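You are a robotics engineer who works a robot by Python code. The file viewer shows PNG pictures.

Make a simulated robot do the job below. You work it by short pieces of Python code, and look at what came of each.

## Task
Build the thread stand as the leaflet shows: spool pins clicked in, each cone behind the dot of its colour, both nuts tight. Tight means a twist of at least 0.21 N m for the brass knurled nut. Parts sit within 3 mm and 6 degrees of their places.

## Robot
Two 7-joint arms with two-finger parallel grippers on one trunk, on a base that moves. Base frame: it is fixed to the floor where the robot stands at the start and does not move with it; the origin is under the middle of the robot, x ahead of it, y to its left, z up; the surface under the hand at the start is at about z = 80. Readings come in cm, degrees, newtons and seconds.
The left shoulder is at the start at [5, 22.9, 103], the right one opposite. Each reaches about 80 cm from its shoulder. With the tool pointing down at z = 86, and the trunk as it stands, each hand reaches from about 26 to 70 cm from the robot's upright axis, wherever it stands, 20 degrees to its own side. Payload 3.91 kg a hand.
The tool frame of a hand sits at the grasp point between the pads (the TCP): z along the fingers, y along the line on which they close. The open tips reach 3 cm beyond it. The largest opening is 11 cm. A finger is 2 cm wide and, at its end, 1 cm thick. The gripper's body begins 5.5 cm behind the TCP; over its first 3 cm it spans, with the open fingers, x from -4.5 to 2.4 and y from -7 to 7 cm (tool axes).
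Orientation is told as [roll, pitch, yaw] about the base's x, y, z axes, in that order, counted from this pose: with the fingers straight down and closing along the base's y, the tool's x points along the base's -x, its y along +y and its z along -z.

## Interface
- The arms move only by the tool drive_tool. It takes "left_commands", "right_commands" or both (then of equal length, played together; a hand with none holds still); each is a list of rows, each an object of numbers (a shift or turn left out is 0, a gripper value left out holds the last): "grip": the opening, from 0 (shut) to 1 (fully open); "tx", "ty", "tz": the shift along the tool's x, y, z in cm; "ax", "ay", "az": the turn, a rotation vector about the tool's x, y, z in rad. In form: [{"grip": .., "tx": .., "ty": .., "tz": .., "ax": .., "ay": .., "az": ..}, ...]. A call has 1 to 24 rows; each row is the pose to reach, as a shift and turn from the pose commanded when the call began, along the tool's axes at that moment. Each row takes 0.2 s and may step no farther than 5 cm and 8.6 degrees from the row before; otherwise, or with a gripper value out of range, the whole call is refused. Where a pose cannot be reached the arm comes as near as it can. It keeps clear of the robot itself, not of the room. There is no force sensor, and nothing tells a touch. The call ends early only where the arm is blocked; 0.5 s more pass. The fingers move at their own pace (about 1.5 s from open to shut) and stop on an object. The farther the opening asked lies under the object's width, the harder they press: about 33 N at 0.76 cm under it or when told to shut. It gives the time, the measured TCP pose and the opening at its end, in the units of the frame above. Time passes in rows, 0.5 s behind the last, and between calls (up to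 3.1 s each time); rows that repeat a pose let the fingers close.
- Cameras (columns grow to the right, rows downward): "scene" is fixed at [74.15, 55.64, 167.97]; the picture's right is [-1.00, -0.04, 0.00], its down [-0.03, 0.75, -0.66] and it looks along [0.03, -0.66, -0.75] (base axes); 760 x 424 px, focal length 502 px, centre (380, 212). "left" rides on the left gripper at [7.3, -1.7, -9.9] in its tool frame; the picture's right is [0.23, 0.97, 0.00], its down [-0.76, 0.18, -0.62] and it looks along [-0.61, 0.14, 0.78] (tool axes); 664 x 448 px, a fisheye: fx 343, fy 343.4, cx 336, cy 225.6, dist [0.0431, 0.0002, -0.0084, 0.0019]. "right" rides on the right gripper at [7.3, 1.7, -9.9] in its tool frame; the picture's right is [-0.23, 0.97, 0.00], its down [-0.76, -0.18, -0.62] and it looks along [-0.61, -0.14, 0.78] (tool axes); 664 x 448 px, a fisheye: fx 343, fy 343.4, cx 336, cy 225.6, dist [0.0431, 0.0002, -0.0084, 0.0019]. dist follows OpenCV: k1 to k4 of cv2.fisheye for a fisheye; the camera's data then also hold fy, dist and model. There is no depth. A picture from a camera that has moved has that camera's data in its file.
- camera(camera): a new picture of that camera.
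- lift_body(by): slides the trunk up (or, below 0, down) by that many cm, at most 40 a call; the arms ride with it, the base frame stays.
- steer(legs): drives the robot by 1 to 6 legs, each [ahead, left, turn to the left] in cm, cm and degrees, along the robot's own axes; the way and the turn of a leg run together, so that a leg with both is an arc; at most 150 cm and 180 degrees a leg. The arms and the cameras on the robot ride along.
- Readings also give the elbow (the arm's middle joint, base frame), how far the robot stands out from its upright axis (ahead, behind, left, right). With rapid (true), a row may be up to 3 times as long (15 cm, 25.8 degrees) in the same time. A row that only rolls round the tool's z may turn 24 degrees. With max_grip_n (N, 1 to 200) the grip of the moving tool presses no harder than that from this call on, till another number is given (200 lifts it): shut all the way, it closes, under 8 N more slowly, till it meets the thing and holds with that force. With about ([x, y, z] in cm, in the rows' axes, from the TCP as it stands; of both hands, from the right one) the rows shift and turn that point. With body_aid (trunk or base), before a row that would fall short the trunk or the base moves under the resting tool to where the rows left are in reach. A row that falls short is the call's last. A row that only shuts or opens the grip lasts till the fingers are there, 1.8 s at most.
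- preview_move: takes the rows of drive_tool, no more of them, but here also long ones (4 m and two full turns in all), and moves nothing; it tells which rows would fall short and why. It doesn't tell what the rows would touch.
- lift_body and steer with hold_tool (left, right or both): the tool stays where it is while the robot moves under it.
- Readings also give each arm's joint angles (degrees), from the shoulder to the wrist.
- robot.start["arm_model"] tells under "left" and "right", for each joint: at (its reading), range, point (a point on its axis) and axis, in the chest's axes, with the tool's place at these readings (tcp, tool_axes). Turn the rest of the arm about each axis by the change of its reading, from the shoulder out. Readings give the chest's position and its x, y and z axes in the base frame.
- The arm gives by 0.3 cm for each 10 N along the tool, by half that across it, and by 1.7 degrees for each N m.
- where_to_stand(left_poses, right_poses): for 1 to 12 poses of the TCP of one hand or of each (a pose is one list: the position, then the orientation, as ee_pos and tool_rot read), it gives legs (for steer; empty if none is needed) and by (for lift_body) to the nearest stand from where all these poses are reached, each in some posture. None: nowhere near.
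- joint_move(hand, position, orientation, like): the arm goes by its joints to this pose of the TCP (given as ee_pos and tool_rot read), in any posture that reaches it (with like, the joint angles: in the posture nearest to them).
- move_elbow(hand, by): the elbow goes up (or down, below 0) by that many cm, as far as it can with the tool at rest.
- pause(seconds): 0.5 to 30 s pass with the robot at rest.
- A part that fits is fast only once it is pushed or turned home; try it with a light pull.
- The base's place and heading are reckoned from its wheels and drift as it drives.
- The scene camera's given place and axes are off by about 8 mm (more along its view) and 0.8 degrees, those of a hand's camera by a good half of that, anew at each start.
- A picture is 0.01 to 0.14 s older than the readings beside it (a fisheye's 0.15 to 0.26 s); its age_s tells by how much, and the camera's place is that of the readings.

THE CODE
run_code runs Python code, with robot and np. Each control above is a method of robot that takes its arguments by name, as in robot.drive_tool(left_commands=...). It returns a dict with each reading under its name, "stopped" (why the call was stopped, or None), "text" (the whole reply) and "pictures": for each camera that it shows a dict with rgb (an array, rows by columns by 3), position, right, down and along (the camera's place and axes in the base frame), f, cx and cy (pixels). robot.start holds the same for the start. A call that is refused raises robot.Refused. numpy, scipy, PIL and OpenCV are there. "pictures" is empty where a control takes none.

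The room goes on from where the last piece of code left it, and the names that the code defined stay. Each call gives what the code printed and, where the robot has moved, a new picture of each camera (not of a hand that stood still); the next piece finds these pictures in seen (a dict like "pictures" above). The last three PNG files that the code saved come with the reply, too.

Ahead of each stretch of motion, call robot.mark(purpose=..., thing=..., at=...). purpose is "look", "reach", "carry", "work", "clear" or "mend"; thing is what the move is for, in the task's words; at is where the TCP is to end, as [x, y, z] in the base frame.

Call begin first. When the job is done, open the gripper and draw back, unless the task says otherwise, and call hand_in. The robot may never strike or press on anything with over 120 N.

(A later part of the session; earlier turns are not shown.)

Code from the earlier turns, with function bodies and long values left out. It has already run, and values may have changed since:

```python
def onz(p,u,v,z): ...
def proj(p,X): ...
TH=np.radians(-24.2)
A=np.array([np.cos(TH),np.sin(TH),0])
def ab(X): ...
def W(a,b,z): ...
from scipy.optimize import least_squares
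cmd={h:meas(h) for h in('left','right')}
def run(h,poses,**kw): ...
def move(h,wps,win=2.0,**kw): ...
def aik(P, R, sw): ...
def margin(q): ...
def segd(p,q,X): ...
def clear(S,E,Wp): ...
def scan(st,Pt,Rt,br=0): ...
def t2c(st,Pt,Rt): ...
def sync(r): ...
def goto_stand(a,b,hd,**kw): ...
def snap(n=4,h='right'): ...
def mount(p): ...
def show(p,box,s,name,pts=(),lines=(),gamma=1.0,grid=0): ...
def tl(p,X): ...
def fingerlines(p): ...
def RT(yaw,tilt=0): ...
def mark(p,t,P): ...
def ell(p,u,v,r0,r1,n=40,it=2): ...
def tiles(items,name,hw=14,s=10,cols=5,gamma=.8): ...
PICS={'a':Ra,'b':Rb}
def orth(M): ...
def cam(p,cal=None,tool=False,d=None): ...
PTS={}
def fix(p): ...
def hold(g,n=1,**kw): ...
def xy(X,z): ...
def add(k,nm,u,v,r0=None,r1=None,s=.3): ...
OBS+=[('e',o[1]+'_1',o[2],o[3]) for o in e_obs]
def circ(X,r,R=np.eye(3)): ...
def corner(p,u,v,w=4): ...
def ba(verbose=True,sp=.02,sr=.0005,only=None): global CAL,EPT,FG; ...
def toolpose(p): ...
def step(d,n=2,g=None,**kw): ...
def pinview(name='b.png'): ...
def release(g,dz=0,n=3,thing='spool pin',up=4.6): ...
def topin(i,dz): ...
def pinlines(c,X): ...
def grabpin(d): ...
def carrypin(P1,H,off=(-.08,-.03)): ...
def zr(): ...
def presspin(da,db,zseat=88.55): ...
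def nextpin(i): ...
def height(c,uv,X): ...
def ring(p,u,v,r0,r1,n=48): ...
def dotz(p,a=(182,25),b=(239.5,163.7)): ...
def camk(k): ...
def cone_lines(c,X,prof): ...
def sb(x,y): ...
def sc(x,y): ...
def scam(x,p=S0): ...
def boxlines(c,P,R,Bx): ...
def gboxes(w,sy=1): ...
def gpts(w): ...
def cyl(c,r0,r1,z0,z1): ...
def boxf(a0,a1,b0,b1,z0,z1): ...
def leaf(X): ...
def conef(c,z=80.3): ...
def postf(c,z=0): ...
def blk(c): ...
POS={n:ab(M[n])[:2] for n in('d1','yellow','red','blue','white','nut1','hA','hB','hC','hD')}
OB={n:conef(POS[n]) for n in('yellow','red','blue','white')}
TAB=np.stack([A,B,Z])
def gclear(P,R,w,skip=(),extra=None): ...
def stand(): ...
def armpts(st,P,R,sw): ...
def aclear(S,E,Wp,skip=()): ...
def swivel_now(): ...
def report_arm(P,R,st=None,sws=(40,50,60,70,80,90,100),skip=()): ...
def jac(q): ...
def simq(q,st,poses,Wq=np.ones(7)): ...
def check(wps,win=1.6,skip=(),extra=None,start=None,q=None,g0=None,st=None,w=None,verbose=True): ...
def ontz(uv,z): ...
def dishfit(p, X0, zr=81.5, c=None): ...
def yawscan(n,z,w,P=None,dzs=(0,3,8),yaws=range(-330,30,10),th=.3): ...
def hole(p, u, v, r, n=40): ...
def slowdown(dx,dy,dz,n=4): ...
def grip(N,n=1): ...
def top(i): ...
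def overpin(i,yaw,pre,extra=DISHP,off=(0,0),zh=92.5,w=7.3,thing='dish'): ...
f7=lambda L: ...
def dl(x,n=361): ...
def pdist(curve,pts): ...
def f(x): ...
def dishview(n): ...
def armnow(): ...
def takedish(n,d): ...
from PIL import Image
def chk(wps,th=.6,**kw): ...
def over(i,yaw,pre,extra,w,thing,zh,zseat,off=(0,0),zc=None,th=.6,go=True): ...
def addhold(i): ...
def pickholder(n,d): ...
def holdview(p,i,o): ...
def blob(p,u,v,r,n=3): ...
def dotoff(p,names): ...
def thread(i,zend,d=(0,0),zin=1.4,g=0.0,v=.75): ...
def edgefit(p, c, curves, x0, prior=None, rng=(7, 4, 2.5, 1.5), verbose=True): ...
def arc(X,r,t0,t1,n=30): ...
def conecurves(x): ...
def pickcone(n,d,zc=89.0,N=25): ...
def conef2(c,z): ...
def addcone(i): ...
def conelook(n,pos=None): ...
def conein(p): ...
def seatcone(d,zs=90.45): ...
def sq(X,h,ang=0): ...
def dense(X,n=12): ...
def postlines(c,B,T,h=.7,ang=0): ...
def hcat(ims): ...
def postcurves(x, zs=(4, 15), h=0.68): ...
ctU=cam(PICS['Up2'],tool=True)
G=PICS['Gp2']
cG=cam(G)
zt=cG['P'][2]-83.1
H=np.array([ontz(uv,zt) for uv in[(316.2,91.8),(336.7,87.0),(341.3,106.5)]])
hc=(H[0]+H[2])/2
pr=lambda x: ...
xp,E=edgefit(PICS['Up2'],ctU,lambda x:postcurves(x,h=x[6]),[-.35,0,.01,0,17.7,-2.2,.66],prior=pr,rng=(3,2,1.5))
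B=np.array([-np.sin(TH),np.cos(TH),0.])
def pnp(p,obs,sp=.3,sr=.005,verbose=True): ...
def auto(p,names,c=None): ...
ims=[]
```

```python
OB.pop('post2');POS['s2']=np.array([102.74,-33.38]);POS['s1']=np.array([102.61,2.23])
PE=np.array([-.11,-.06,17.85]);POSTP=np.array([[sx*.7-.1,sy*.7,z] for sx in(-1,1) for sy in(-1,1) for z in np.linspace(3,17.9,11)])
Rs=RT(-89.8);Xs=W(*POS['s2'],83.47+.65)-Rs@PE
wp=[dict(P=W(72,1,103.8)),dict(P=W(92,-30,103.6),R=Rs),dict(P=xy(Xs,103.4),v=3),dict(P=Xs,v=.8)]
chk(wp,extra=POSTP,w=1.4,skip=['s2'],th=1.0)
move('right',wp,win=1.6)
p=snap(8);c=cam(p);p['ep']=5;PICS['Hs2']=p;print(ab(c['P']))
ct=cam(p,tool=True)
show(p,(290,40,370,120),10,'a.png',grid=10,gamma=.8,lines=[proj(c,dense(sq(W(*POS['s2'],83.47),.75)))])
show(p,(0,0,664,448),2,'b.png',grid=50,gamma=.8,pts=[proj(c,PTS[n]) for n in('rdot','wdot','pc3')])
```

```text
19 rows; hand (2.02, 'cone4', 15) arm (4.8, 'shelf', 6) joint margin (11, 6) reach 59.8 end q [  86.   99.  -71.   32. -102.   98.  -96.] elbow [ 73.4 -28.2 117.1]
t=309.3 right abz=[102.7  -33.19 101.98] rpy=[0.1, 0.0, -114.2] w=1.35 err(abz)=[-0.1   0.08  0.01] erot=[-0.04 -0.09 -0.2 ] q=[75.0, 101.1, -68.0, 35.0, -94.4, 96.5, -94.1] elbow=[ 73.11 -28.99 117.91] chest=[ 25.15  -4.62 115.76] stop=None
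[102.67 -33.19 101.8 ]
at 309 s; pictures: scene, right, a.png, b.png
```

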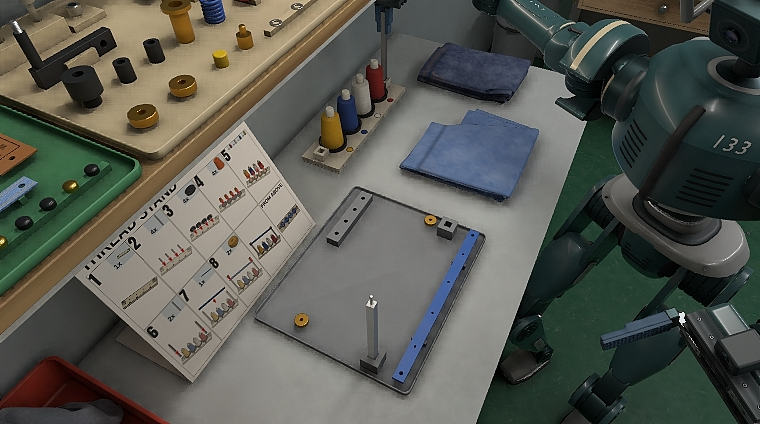

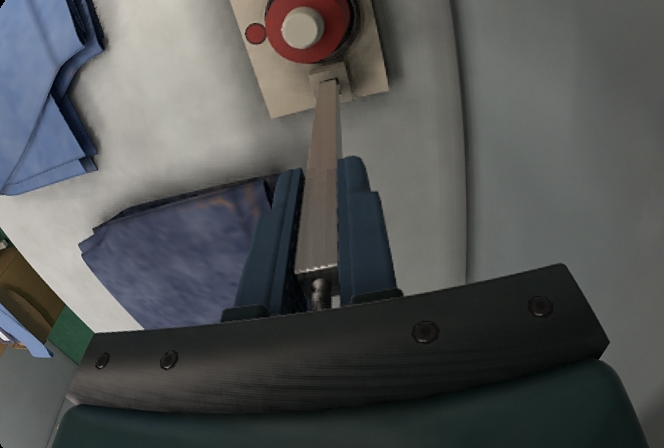

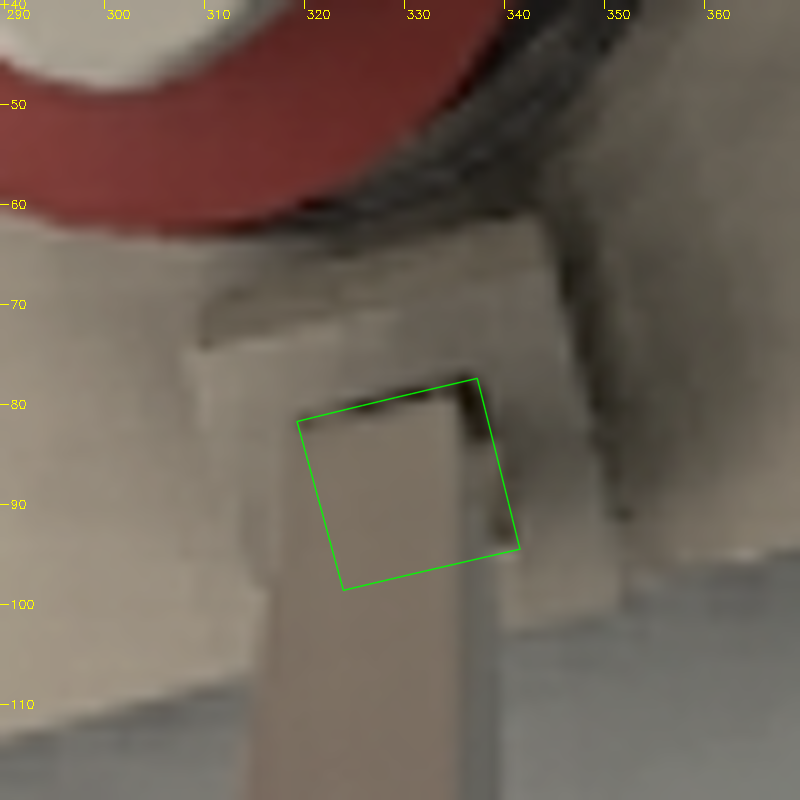

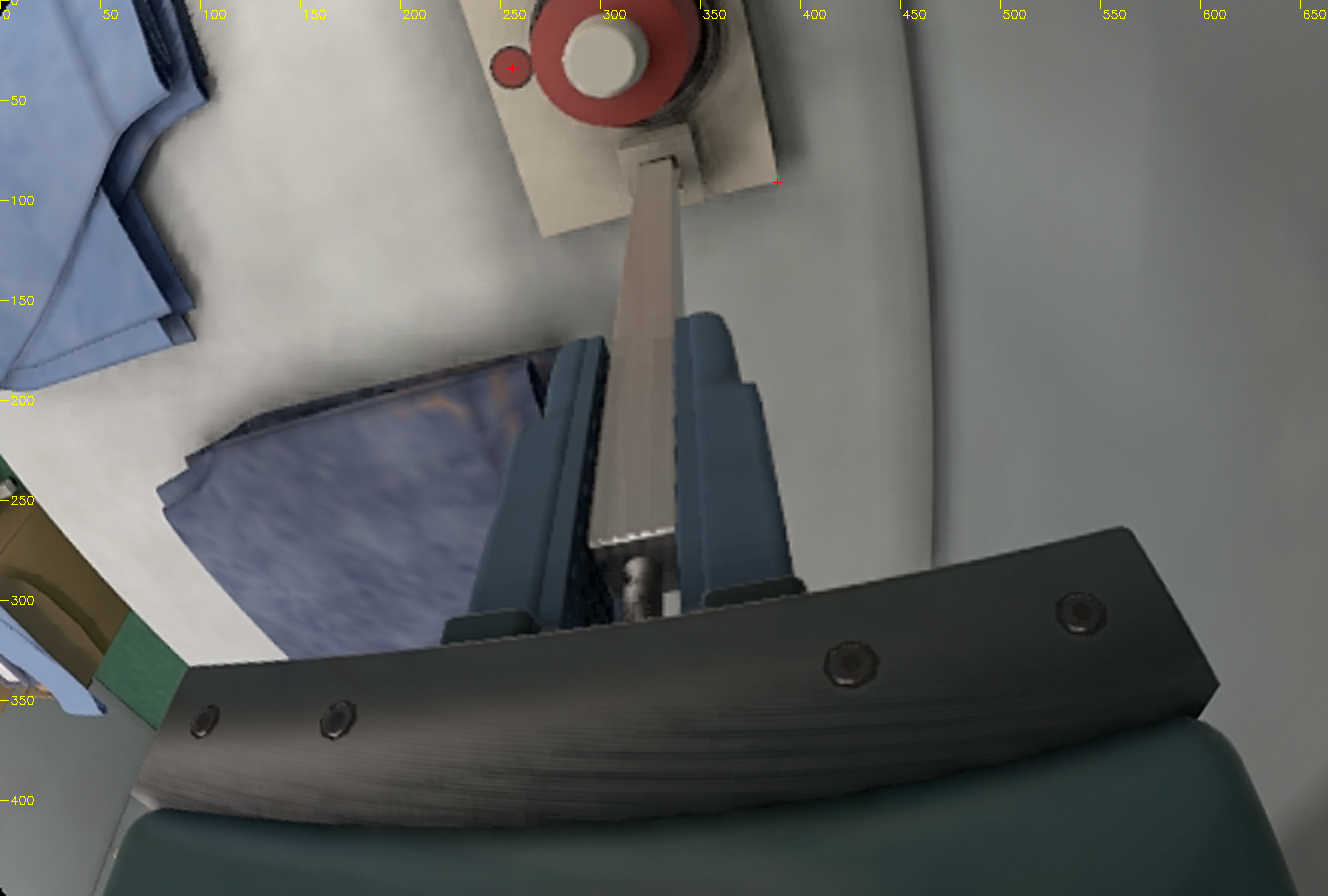

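```python
show(p,(308,68,350,102),24,'a.png',grid=5,gamma=.6)
uvr,_=blob(p,256,33.5,10);cc=pnp(p,[('rdot',uvr),('pc3',corner(p,388.6,90.7,3)),('s2a',(318.8,81.4))],sp=.15,sr=.002)
print(ab(onz(cc,271.5,118.2,81.24)),ab(onz(cc,336.7,77,83.47)),ab(onz(cc,340.7,94.2,83.47)))
for zt in(18.3,18.5):
    print(zt,ontz((336.7,77.0),zt)+[-.75,-.75,0],ontz((340.7,94.2),zt)+[.75,-.75,0])
xq,E=edgefit(p,ct,lambda x:postcurves([*x[:4],17.85,x[4]],h=.7),[-.2,-.05,0,0,-2.5],prior=lambda x:[x[2]*200],rng=(2,1.5));print('end',xq[0]+xq[2]*17.85,xq[1]+xq[3]*17.85)
print(ontz((335.2,79),17.85),ontz((318.3,82.6),17.85))
```

```text
pnp d [-0.02 -0.06 -0.1 ] [-0.02  0.02 -0.06] sd [0.05 0.04 0.09] [0.11 0.11 0.11] TCP [102.65 -33.25 101.69] res [-0.  -0.1 -0.4  0.4  0.3 -0.3]
[ 96.6  -35.41  81.24] [103.44 -32.64  83.47] [103.41 -34.14  83.47]
18.3 [-0.19  0.03 18.3 ] [-0.19  0.   18.3 ]
18.5 [-0.24  0.02 18.5 ] [-0.25 -0.01 18.5 ]
fit [-0.69 -0.21  0.03  0.01 -2.03] med res 0.2
end -0.16814700725540244 -0.013535569620300503
[ 0.54  0.65 17.85] [ 0.58 -0.73 17.85]
at 309 s; pictures: a.png
```

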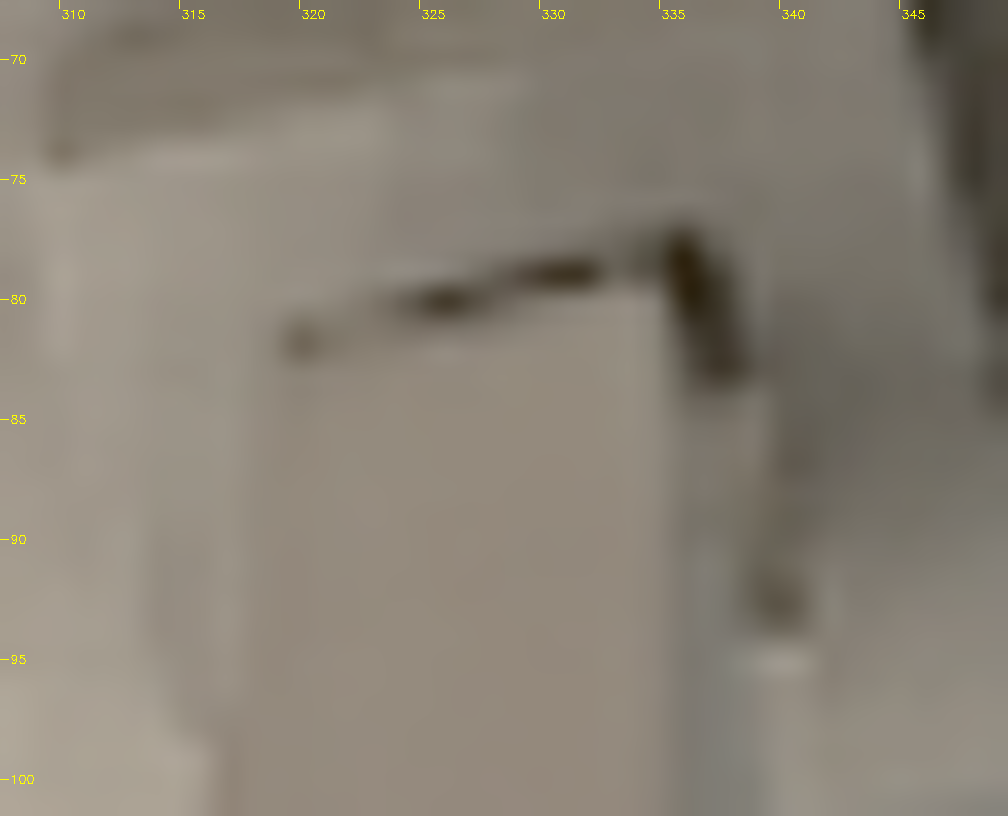

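```python
P,R=cmd['right'];e0=zr()-P[2];P1=P+W(.055,-.05,0)
run('right',[(P1+[0,0,-dz],R,0) for dz in(.1,.3,.55,.8,1.05)])
print('e',zr()-cmd['right'][0][2]-e0)
p=snap(8);c=cam(p);show(p,(300,58,360,110),16,'a.png',grid=5,gamma=.6)
```

```text
t=310.8 right abz=[102.81 -33.29 100.79] rpy=[0.0, -0.2, -114.2] w=1.35 err(abz)=[-0.04  0.03 -0.13] erot=[-0.18  0.08 -0.2 ] q=[75.4, 100.9, -71.6, 34.6, -92.0, 94.5, -94.2] elbow=[ 73.14 -29.16 117.63] chest=[ 25.17  -4.62 115.76] stop=None
e -0.14000000000000057
at 311 s; pictures: scene, right, a.png
```

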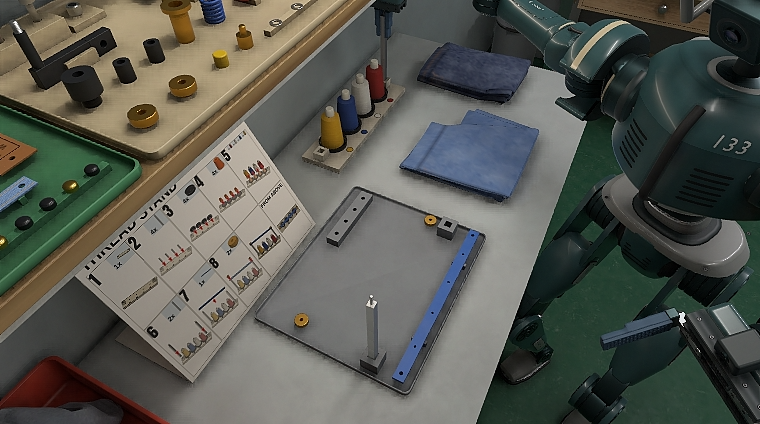

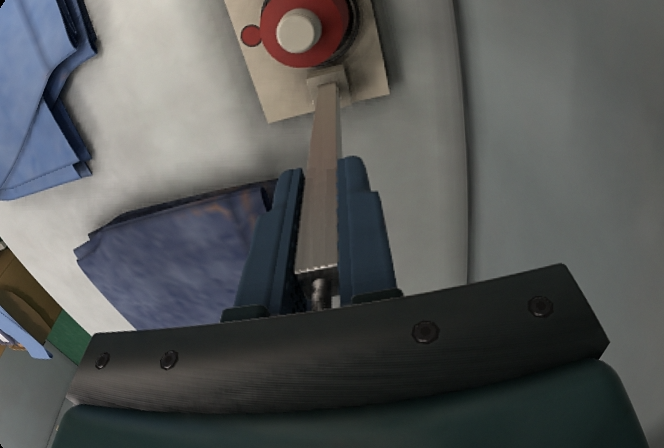

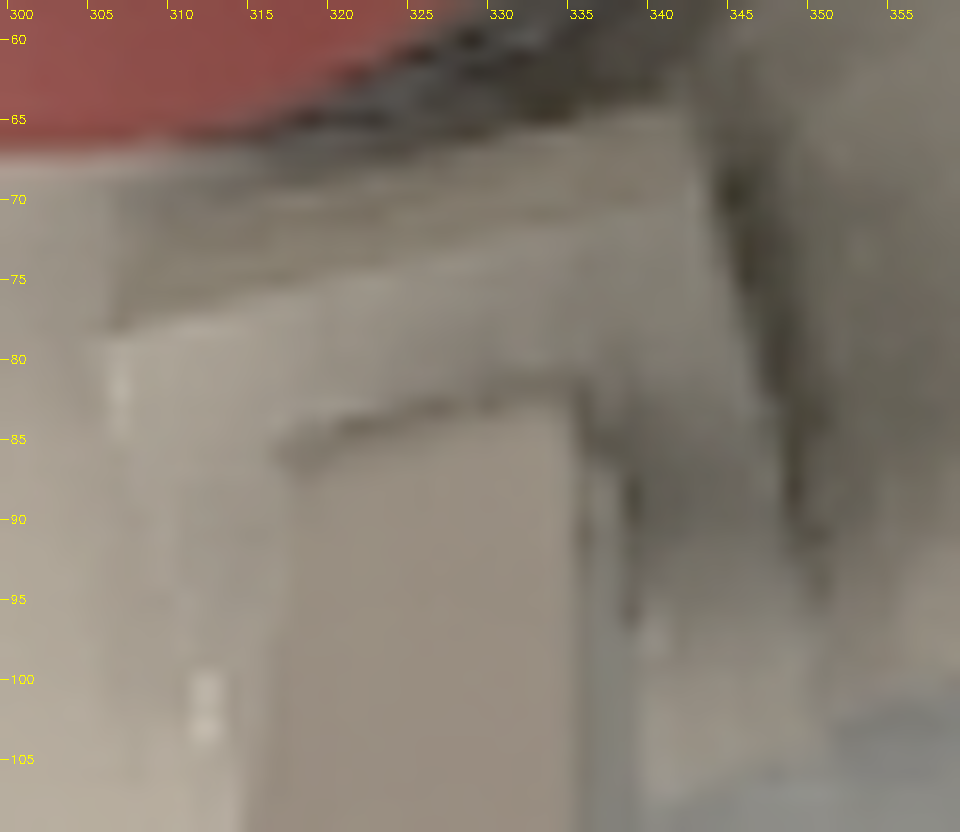

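```python
P,R=cmd['right'];P1=P.copy()
run('right',[(xy(P1,z),R,0) for z in(100.4,99.9,99.4,99.0)])
e=zr()-cmd['right'][0][2];print('e',e)
for z in(98.5,98.0,97.6):
    if e>.2: break
    run('right',[(xy(P1,z+.2),R,0),(xy(P1,z),R,0)]);e=zr()-z;print('e',e)
p=snap(8);c=cam(p);p['ep']=5;PICS['Is2']=p;show(p,(240,10,420,330),4,'a.png',grid=20,gamma=.7)
```

```text
t=311.9 right abz=[102.89 -33.42  98.89] rpy=[0.0, -0.1, -114.2] w=1.35 err(abz)=[ 0.04 -0.1  -0.11] erot=[-0.09  0.04 -0.2 ] q=[76.3, 101.2, -78.4, 35.2, -87.1, 91.1, -94.0] elbow=[ 73.1  -28.95 117.36] chest=[ 25.16  -4.62 115.76] stop=None
e -0.10999999999999943
t=312.7 right abz=[102.78 -33.3   98.24] rpy=[0.0, -0.1, -114.2] w=1.35 err(abz)=[-0.07  0.02 -0.26] erot=[-0.09  0.04 -0.2 ] q=[76.5, 101.2, -80.1, 35.3, -85.8, 90.2, -94.0] elbow=[ 72.94 -29.13 117.09] chest=[ 25.15  -4.62 115.76] stop=None
e -0.2600000000000051
t=313.4 right abz=[102.74 -33.3   98.12] rpy=[0.3, -0.2, -114.3] w=1.35 err(abz)=[-0.11  0.02  0.12] erot=[-0.31 -0.19 -0.3 ] q=[76.6, 101.5, -81.2, 35.8, -85.1, 89.4, -93.7] elbow=[ 73.07 -29.08 116.84] chest=[ 25.08  -4.76 115.84] stop=None
e 0.12000000000000455
t=313.9 right abz=[102.7  -33.32  98.11] rpy=[0.4, -0.1, -114.3] w=1.35 err(abz)=[-0.15  0.    0.51] erot=[-0.25 -0.32 -0.3 ] q=[76.6, 101.4, -81.5, 35.6, -84.7, 89.1, -93.8] elbow=[ 72.88 -29.18 117.13] chest=[ 25.02  -4.68 115.77] stop=None
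e 0.5100000000000051
at 314 s; pictures: scene, right, a.png
```

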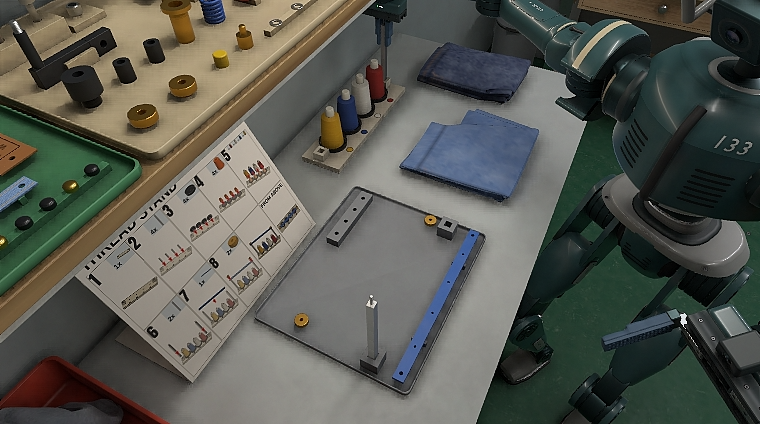

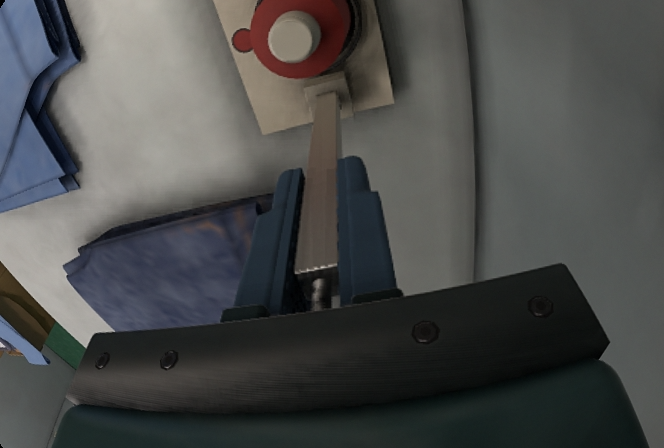

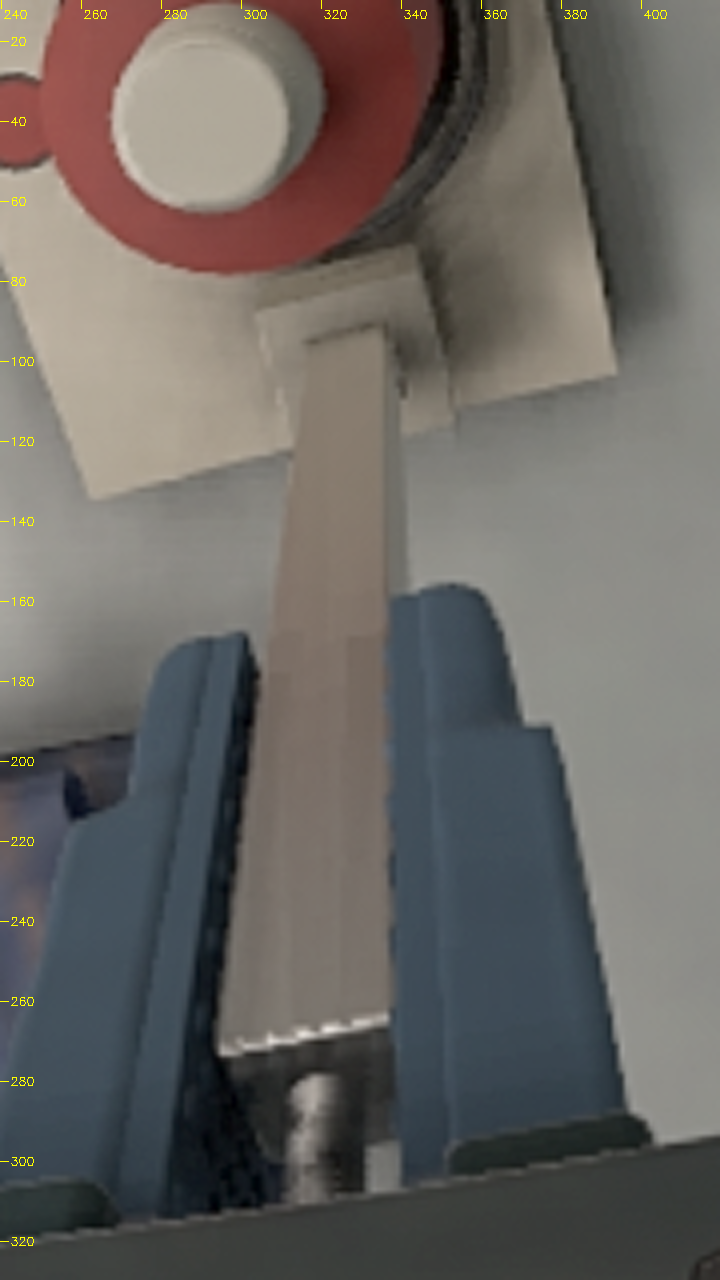

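```python
P,R=cmd['right'];mark('clear','square post',xy(P,103.3))
run('right',[(xy(P,98.25),R,0),(xy(P,98.25),R,.33),(xy(P,98.25),R,.33),(xy(P,99.3),R,.4),(xy(P,101.5),R,.4),(xy(P,103.0),R,.4),(xy(P,103.3),R,.4)])
p=snap(10);c=cam(p);p['ep']=5;PICS['Rs2']=p;print(ab(c['P']))
uvr,_=blob(p,*proj(c,PTS['rdot']),10);PTS['pc4']=W(96.6,-35.42,81.24)
cc=pnp(p,[('rdot',uvr),('pc3',corner(p,*proj(c,PTS['pc3']),3)),('pc4',corner(p,*proj(c,PTS['pc4']),3))],sp=.15,sr=.002)
s2=W(102.72,-33.39,0)
show(p,(270,40,400,240),6,'a.png',lines=postlines(cc,xy(s2,83.47),xy(s2,100.45))+[proj(cc,circ(xy(s2,102.45),.3))],grid=10,gamma=.7)
show(p,(295,150,360,235),13,'b.png',grid=5,gamma=.8)
```

```text
t=315.8 right abz=[102.73 -33.22 103.3 ] rpy=[0.0, 0.0, -113.8] w=4.37 err(abz)=[-0.13  0.1   0.  ] erot=[0.  0.  0.2] q=[70.8, 100.0, -60.2, 32.7, -97.4, 98.6, -95.6] elbow=[ 73.22 -28.33 117.72] chest=[ 25.38  -4.75 115.81] stop=None
[102.79 -33.25 103.2 ]
pnp d [-0.08  0.05 -0.22] [-0.    0.01 -0.08] sd [0.05 0.05 0.1 ] [0.11 0.11 0.1 ] TCP [102.71 -33.2  102.98] res [ 0.5 -0.1 -0.3  0.1 -0.2 -0. ]
at 316 s; pictures: scene, right, a.png, b.png
```

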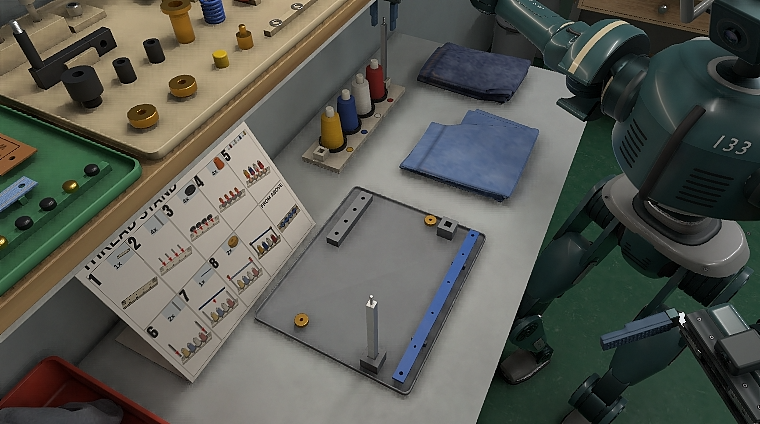

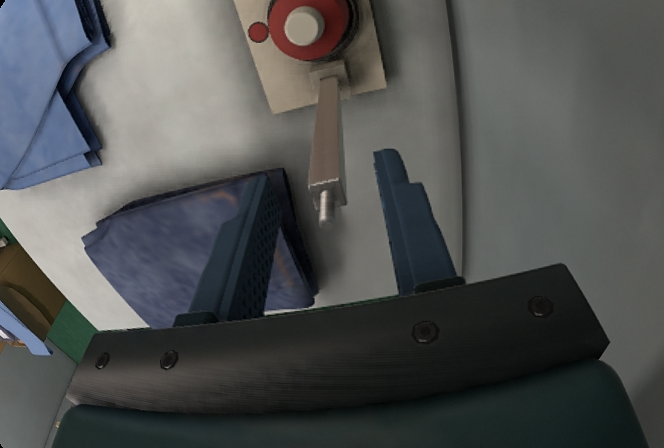

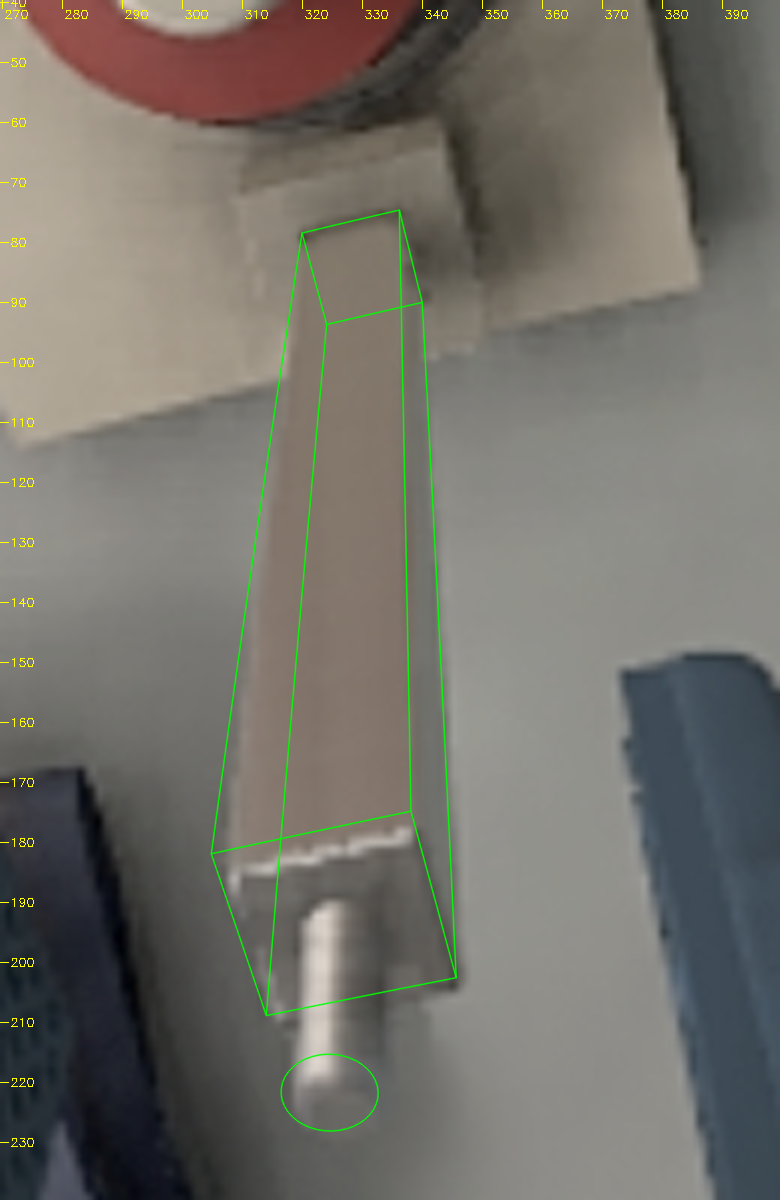

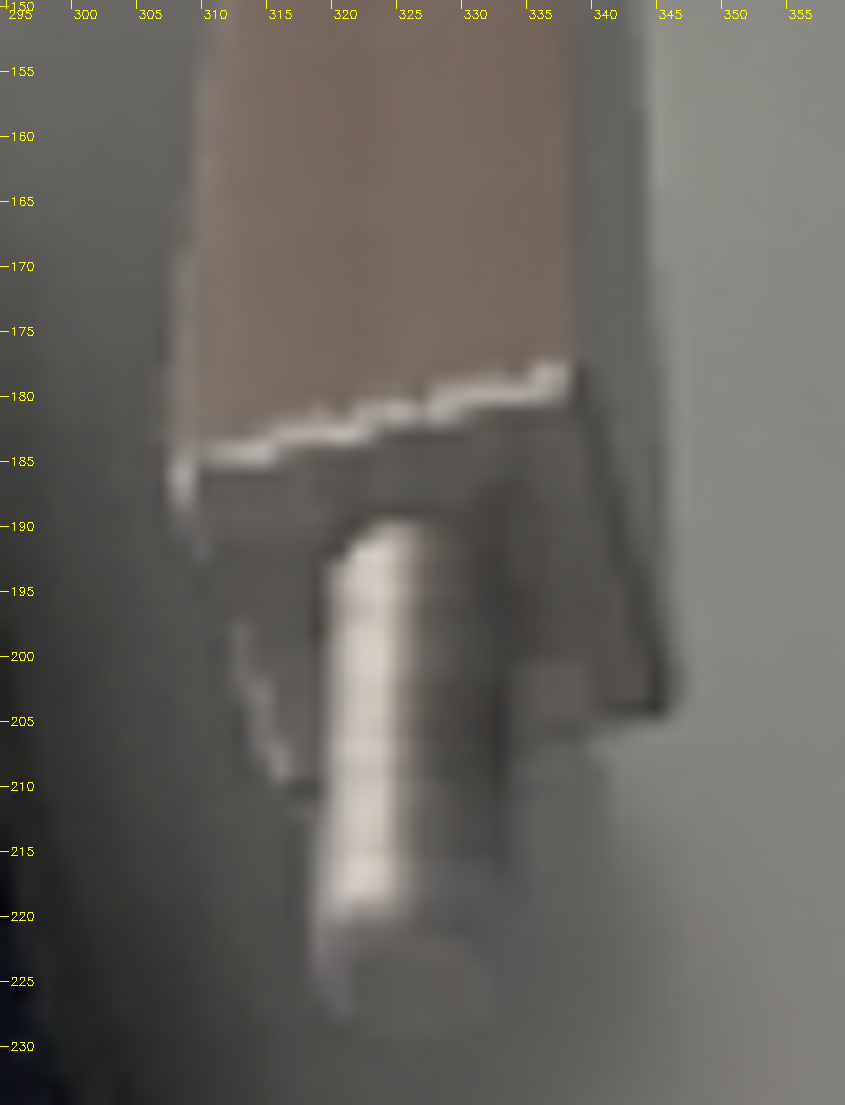

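```python
OB['P2']=postf(POS['s2'],.1)
P,R=cmd['right']
wp=[dict(P=P+W(0,5.5,.3),g=.42,v=3),dict(P=W(94,-14,103.6)),dict(P=W(70,33,103.3),R=RT(-90)),dict(P=W(65.35,39.5,103.3),v=3.5),dict(P=W(65.35,44.95,103.3),v=2.5)]
o=chk(wp,th=1.1)
check([dict(P=W(65.35,44.95,98.3),g=.3)],**o)
mark('reach','square post',W(*POS['post1'],98.3))
move('right',wp,win=1.6)
p=snap(8);c=cam(p);print(ab(c['P']));p['ep']=5;PICS['Lp1']=p
show(p,(220,0,440,320),4,'a.png',lines=postlines(c,W(*POS['post1'],83.1),W(*POS['post1'],100.5))+[proj(c,dense(sq(W(*POS['post1'],83.1),1.8)))],grid=20,gamma=.8)
```

```text
25 rows; hand (1.47, 'P2', 0) arm (5.0, 'shelf', 11) joint margin (8, 15) reach 59.6 end q [  91.    8.  -73.   39. -103.  101.    2.] elbow [ 64.3  15.4 116.8]
3 rows; hand (0.93, 'post1', 0) arm (10.1, 'post1', 2) joint margin (15, 0) reach 58.7 end q [  86.    9.  -74.   41. -104.   97.    3.] elbow [ 64.8  15.1 114.2]
t=321.7 right abz=[ 65.32  44.89 103.4 ] rpy=[0.0, -0.1, -114.0] w=4.67 err(abz)=[-0.03 -0.06  0.1 ] erot=[-0.09  0.04  0.2 ] q=[91.8, 6.6, -75.9, 36.7, -100.5, 100.0, 0.8] elbow=[ 64.04  15.42 117.51] chest=[ 25.17  -4.68 116.17] stop=None
[ 65.22  44.91 103.23]
at 322 s; pictures: scene, right, a.png
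```

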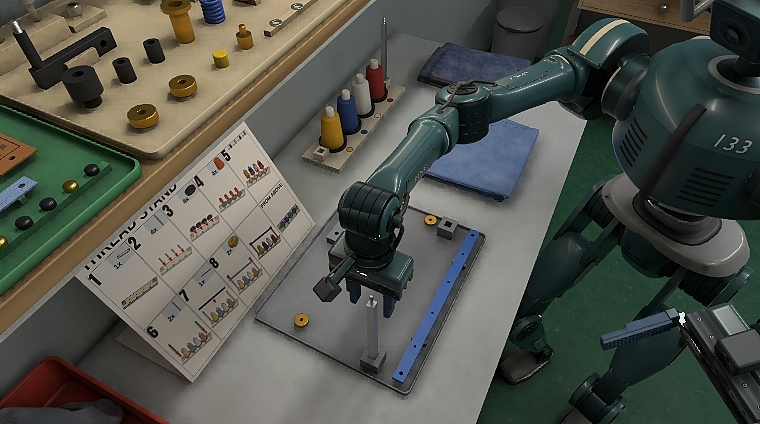

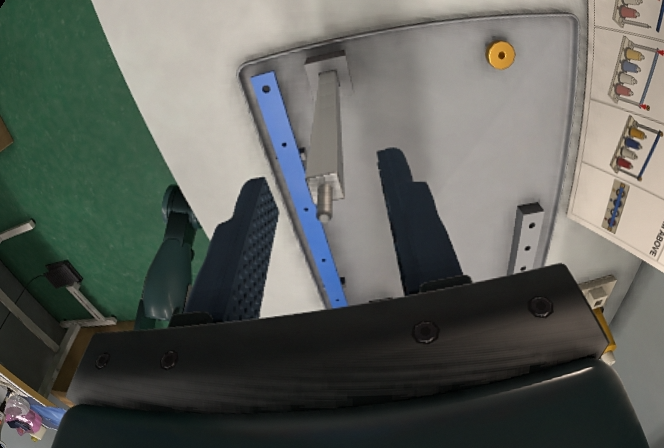

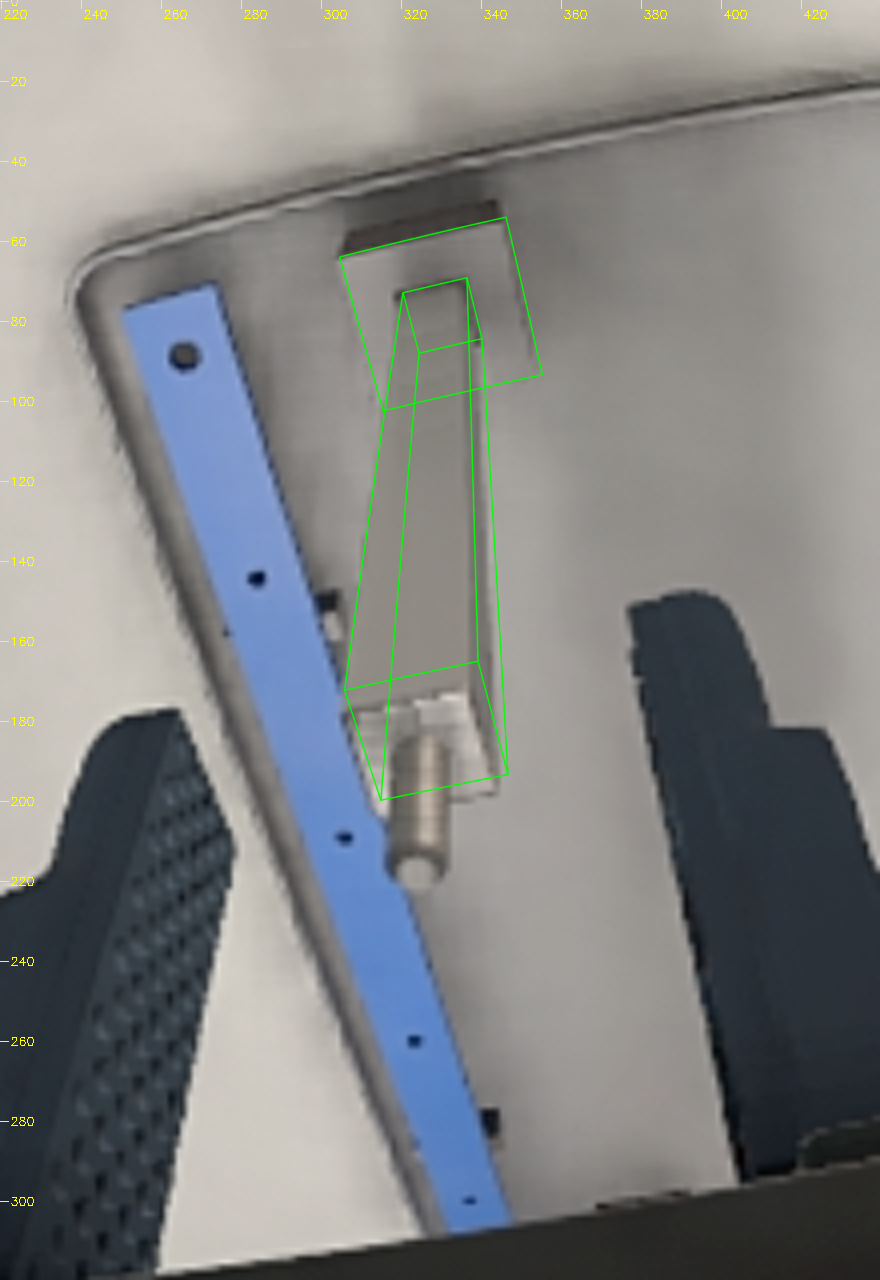

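```python
P,R=cmd['right'];P1=P+W(.02,-.03,0);e0=zr()-P[2]
run('right',[(xy(P1,z),R,g) for z,g in((102.2,.36),(100.7,.3),(99.4,.3),(98.6,.3),(98.3,.3))])
if zr()-98.3-e0>.35: raise RuntimeError('blocked')
w=grip(40);p=snap(8);c=cam(p);p['ep']=5;PICS['Gp1']=p;print(w,ab(c['P']))
if not 1.2<w<1.5: raise RuntimeError('grasp')
show(p,(290,60,370,130),10,'b.png',grid=10,gamma=.8)
P,R=cmd['right'];e0=zr()-P[2]
mark('carry','square post',W(*POS['s1'],98.2))
run('right',[(xy(P,z),R,0) for z in(98.6,99.3,100.2,101.2,102.3,103.4)])
print(zr()-103.4-e0)
p=snap(8);c=cam(p);p['ep']=5;PICS['Up1']=p
show(p,(290,40,370,120),10,'a.png',grid=10,gamma=.8)
```

```text
t=323.1 right abz=[65.31 45.03 98.25] rpy=[0.0, -0.1, -114.2] w=3.32 err(abz)=[-0.06  0.11 -0.05] erot=[-0.09  0.04 -0.  ] q=[87.0, 7.8, -77.2, 39.2, -101.6, 95.5, 2.2] elbow=[ 64.08  14.82 114.7 ] chest=[ 25.17  -4.67 116.17] stop=None
t=323.9 right abz=[65.31 45.03 98.25] rpy=[0.1, -0.1, -114.2] w=1.36 err(abz)=[-0.06  0.11 -0.05] erot=[-0.13 -0.05  0.  ] q=[87.0, 7.8, -77.2, 39.2, -101.6, 95.5, 2.2] elbow=[ 64.08  14.82 114.7 ] chest=[ 25.17  -4.67 116.17] stop=None
1.36 [65.24 45.04 98.13]
t=325.7 right abz=[ 65.22  44.97 103.36] rpy=[0.1, -0.1, -114.2] w=1.36 err(abz)=[-0.15  0.05 -0.04] erot=[-0.13 -0.05  0.  ] q=[91.9, 6.7, -76.3, 37.1, -100.1, 100.0, 1.4] elbow=[ 64.12  15.29 117.22] chest=[ 25.19  -4.67 116.17] stop=None
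0.009999999999990905
at 326 s; pictures: scene, right, b.png, a.png
```

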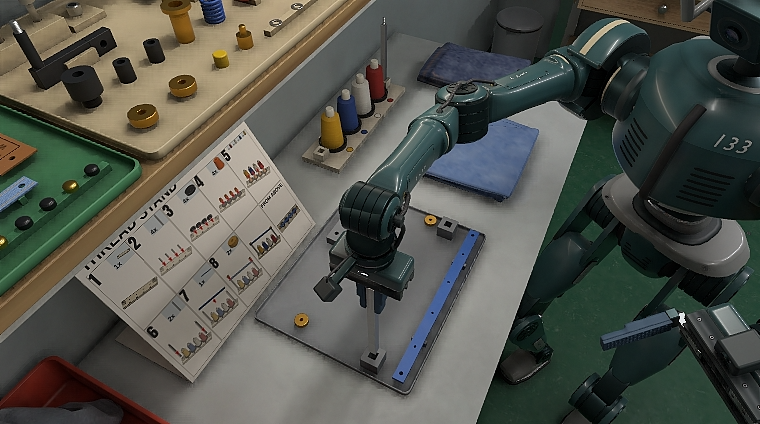

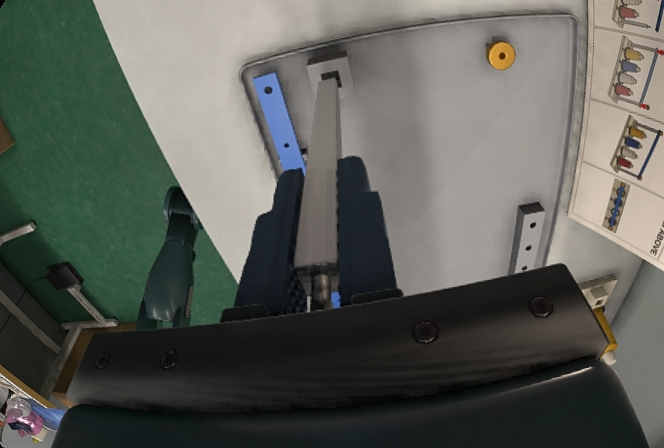

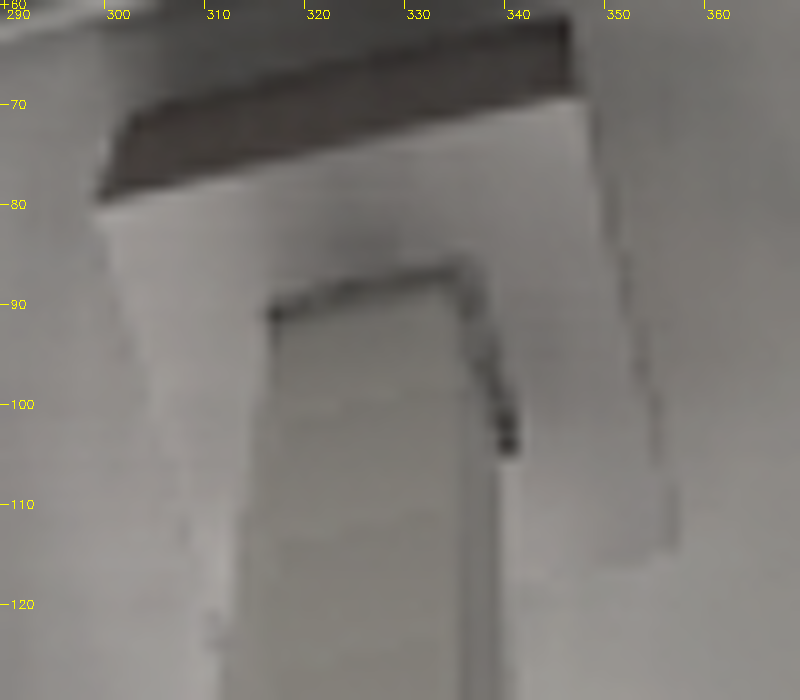

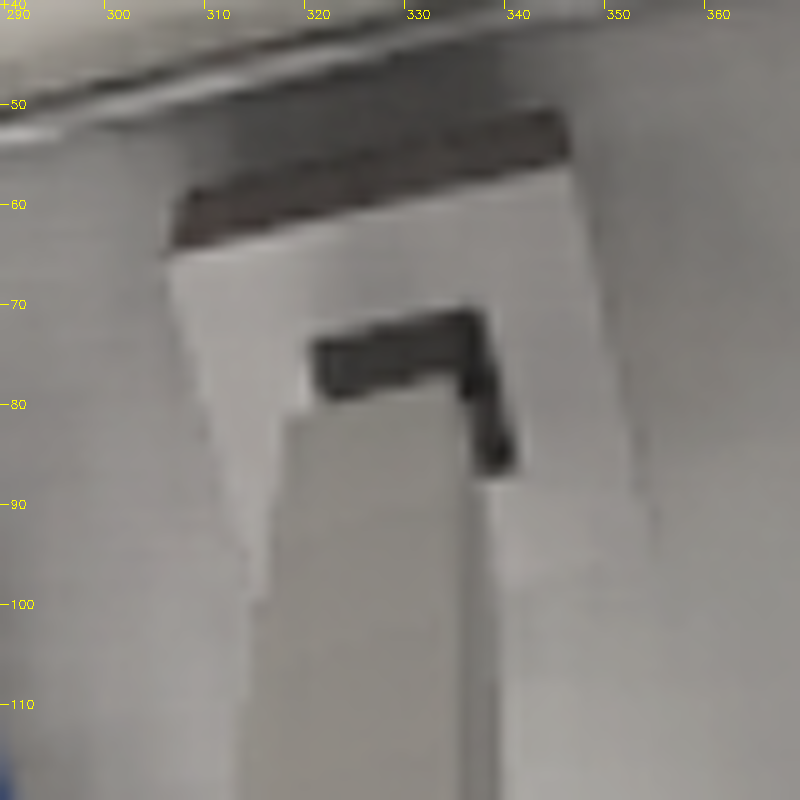

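```python
OB.pop('post1')
PE1=np.array([0,-.06,17.85]);Xs=W(*POS['s1'],83.47+.7)-Rs@PE1+W(.06,-.05,0)
wp=[dict(P=W(71,35,103.8)),dict(P=W(92,4,103.6),R=Rs),dict(P=xy(Xs,103.4),v=3),dict(P=Xs,v=.8)]
chk(wp,extra=POSTP,w=1.4,skip=['s1'],th=1.0)
move('right',wp,win=1.6)
p=snap(8);c=cam(p);p['ep']=5;PICS['Hs1']=p;print(ab(c['P']))
show(p,(300,60,360,110),16,'a.png',grid=5,gamma=.7,lines=[proj(c,dense(sq(W(*POS['s1'],83.47),.75)))])
show(p,(0,0,664,448),2,'b.png',grid=50,gamma=.8,pts=[proj(c,PTS[n]) for n in('ydot','bdot','wdot','rdot','pc1','pc2','rack1')]+[proj(c,W(*POS['s2'],z)) for z in(90,95,100.4)])
```

```text
19 rows; hand (2.08, 'dish1', 18) arm (4.8, 'shelf', 6) joint margin (10, 4) reach 57.9 end q [  85.   73.  -70.   51. -101.  101.  -51.] elbow [ 78.5 -14.8 115.8]
t=329.9 right abz=[102.73   2.21 101.91] rpy=[0.0, -0.1, -114.2] w=1.36 err(abz)=[ 0.    0.03 -0.11] erot=[-0.09  0.04 -0.2 ] q=[82.8, 72.0, -66.5, 51.2, -102.4, 101.5, -50.9] elbow=[ 78.77 -15.12 115.18] chest=[ 25.18  -4.67 116.17] stop=None
[102.73   2.2  101.84]
at 330 s; pictures: scene, right, a.png, b.png
```

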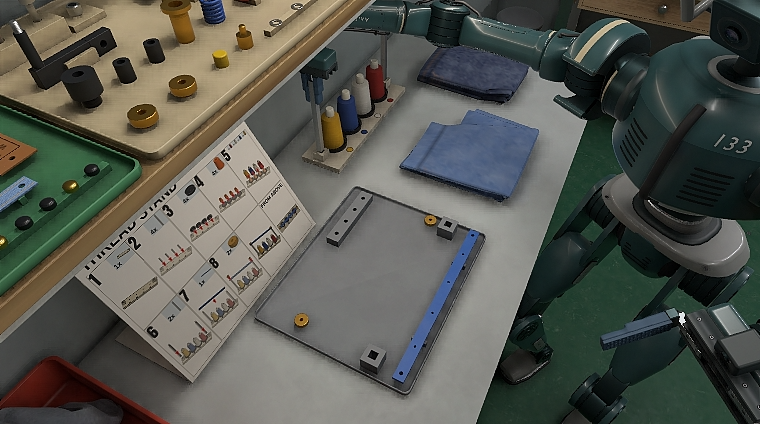

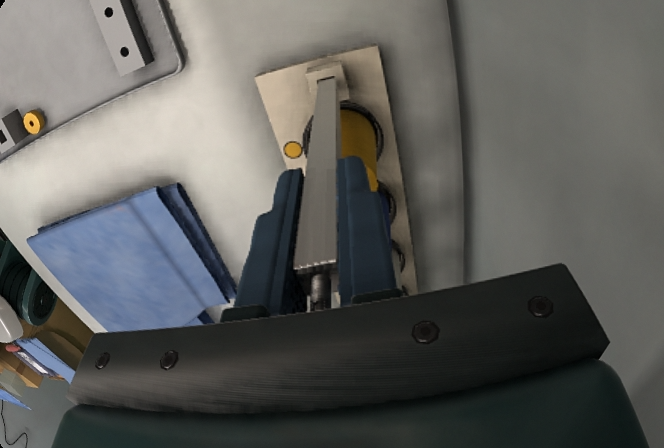

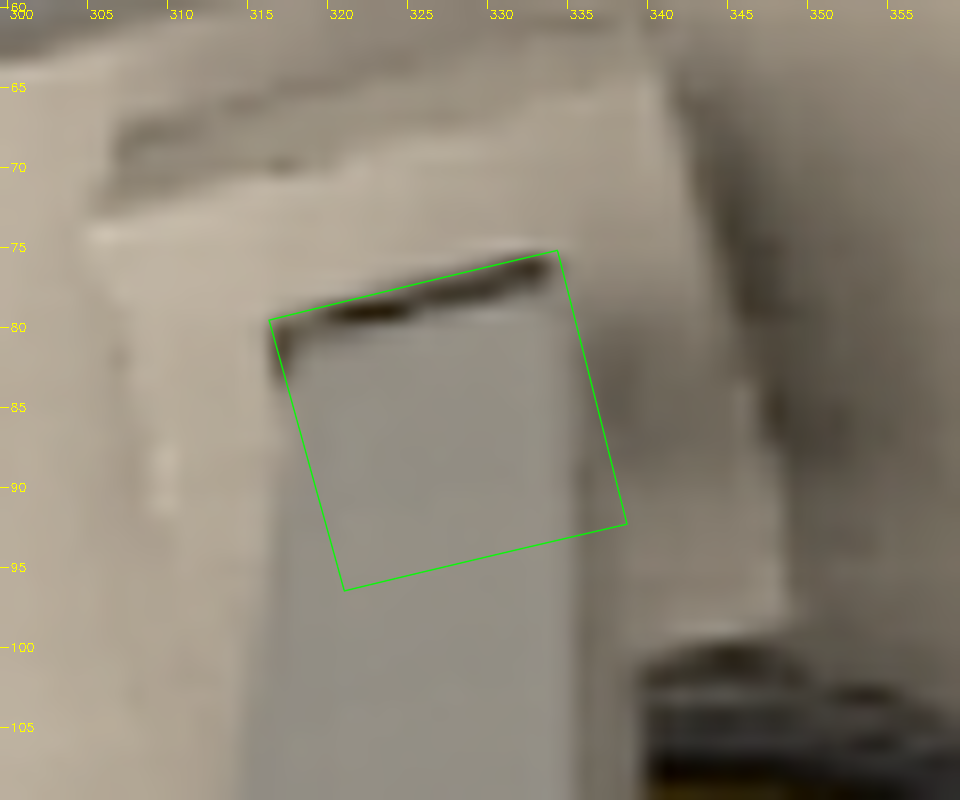

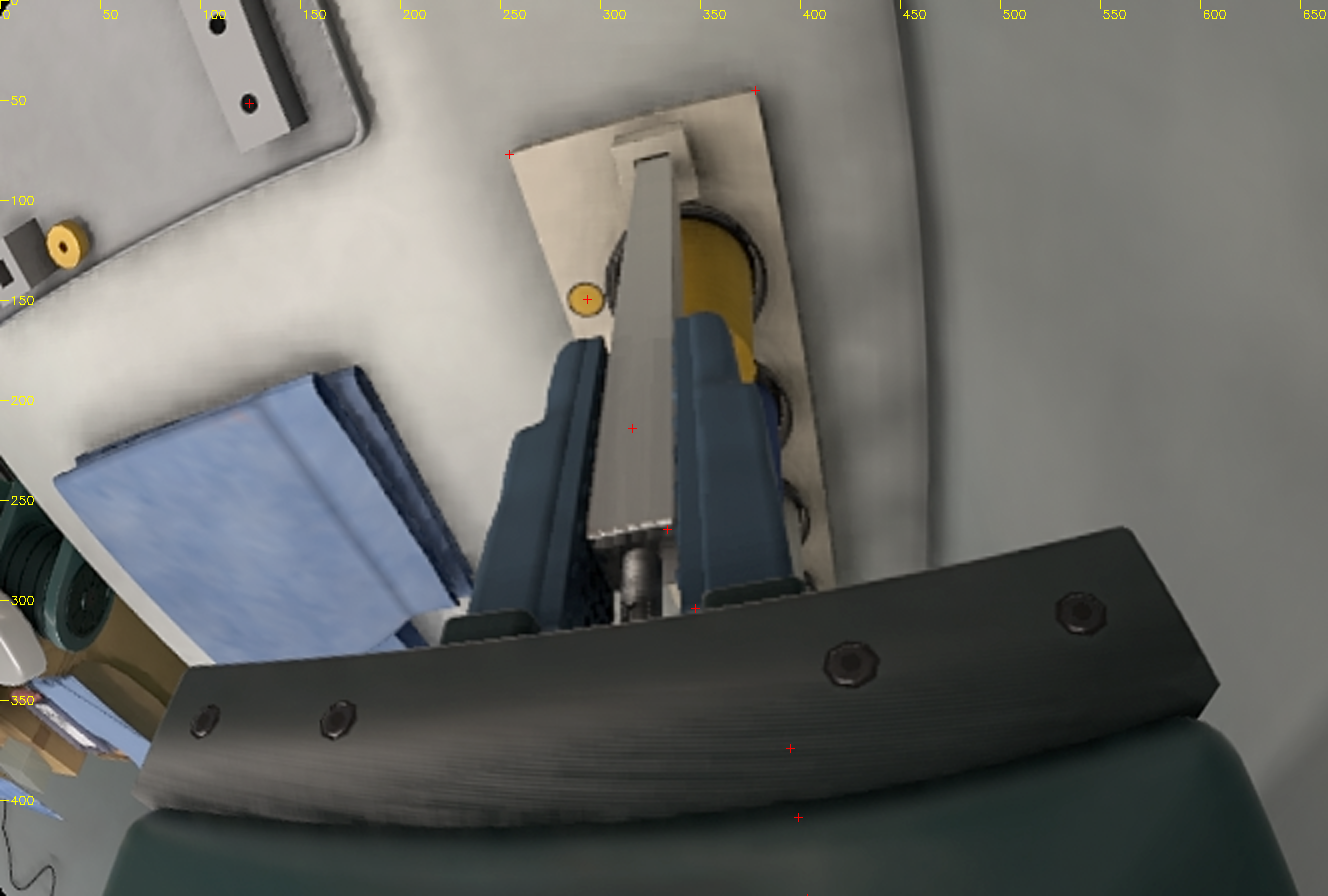

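```python
print(ontz((334.3,75.2),18.37)+[-.75,-.75,0],ontz((316.4,79.6),18.37)+[-.75,.75,0],ontz((335,77.2),17.85)+[-.7,-.7,0],ontz((318,81),17.85)+[-.7,.7,0])
P,R=cmd['right'];e0=zr()-P[2];P1=P+W(-.12,-.04,0)
run('right',[(P1+[0,0,-dz],R,0) for dz in(.08,.28,.55,.85,1.15)])
e=zr()-cmd['right'][0][2]-e0;print('e',e)
p=snap(8);c=cam(p);show(p,(300,58,360,110),16,'a.png',grid=5,gamma=.7)
```

```text
[-0.01 -0.12 18.37] [-0.01 -0.12 18.37] [-0.01 -0.03 17.85] [ 0.01 -0.02 17.85]
t=331.2 right abz=[102.59   2.09 100.71] rpy=[0.2, 0.0, -114.2] w=1.36 err(abz)=[-0.02 -0.05 -0.16] erot=[-0.08 -0.18 -0.2 ] q=[80.7, 72.9, -66.6, 52.7, -101.3, 99.7, -50.0] elbow=[ 78.55 -15.34 115.18] chest=[ 25.18  -4.68 116.17] stop=None
e -0.04999999999999716
at 331 s; pictures: scene, right, a.png
```

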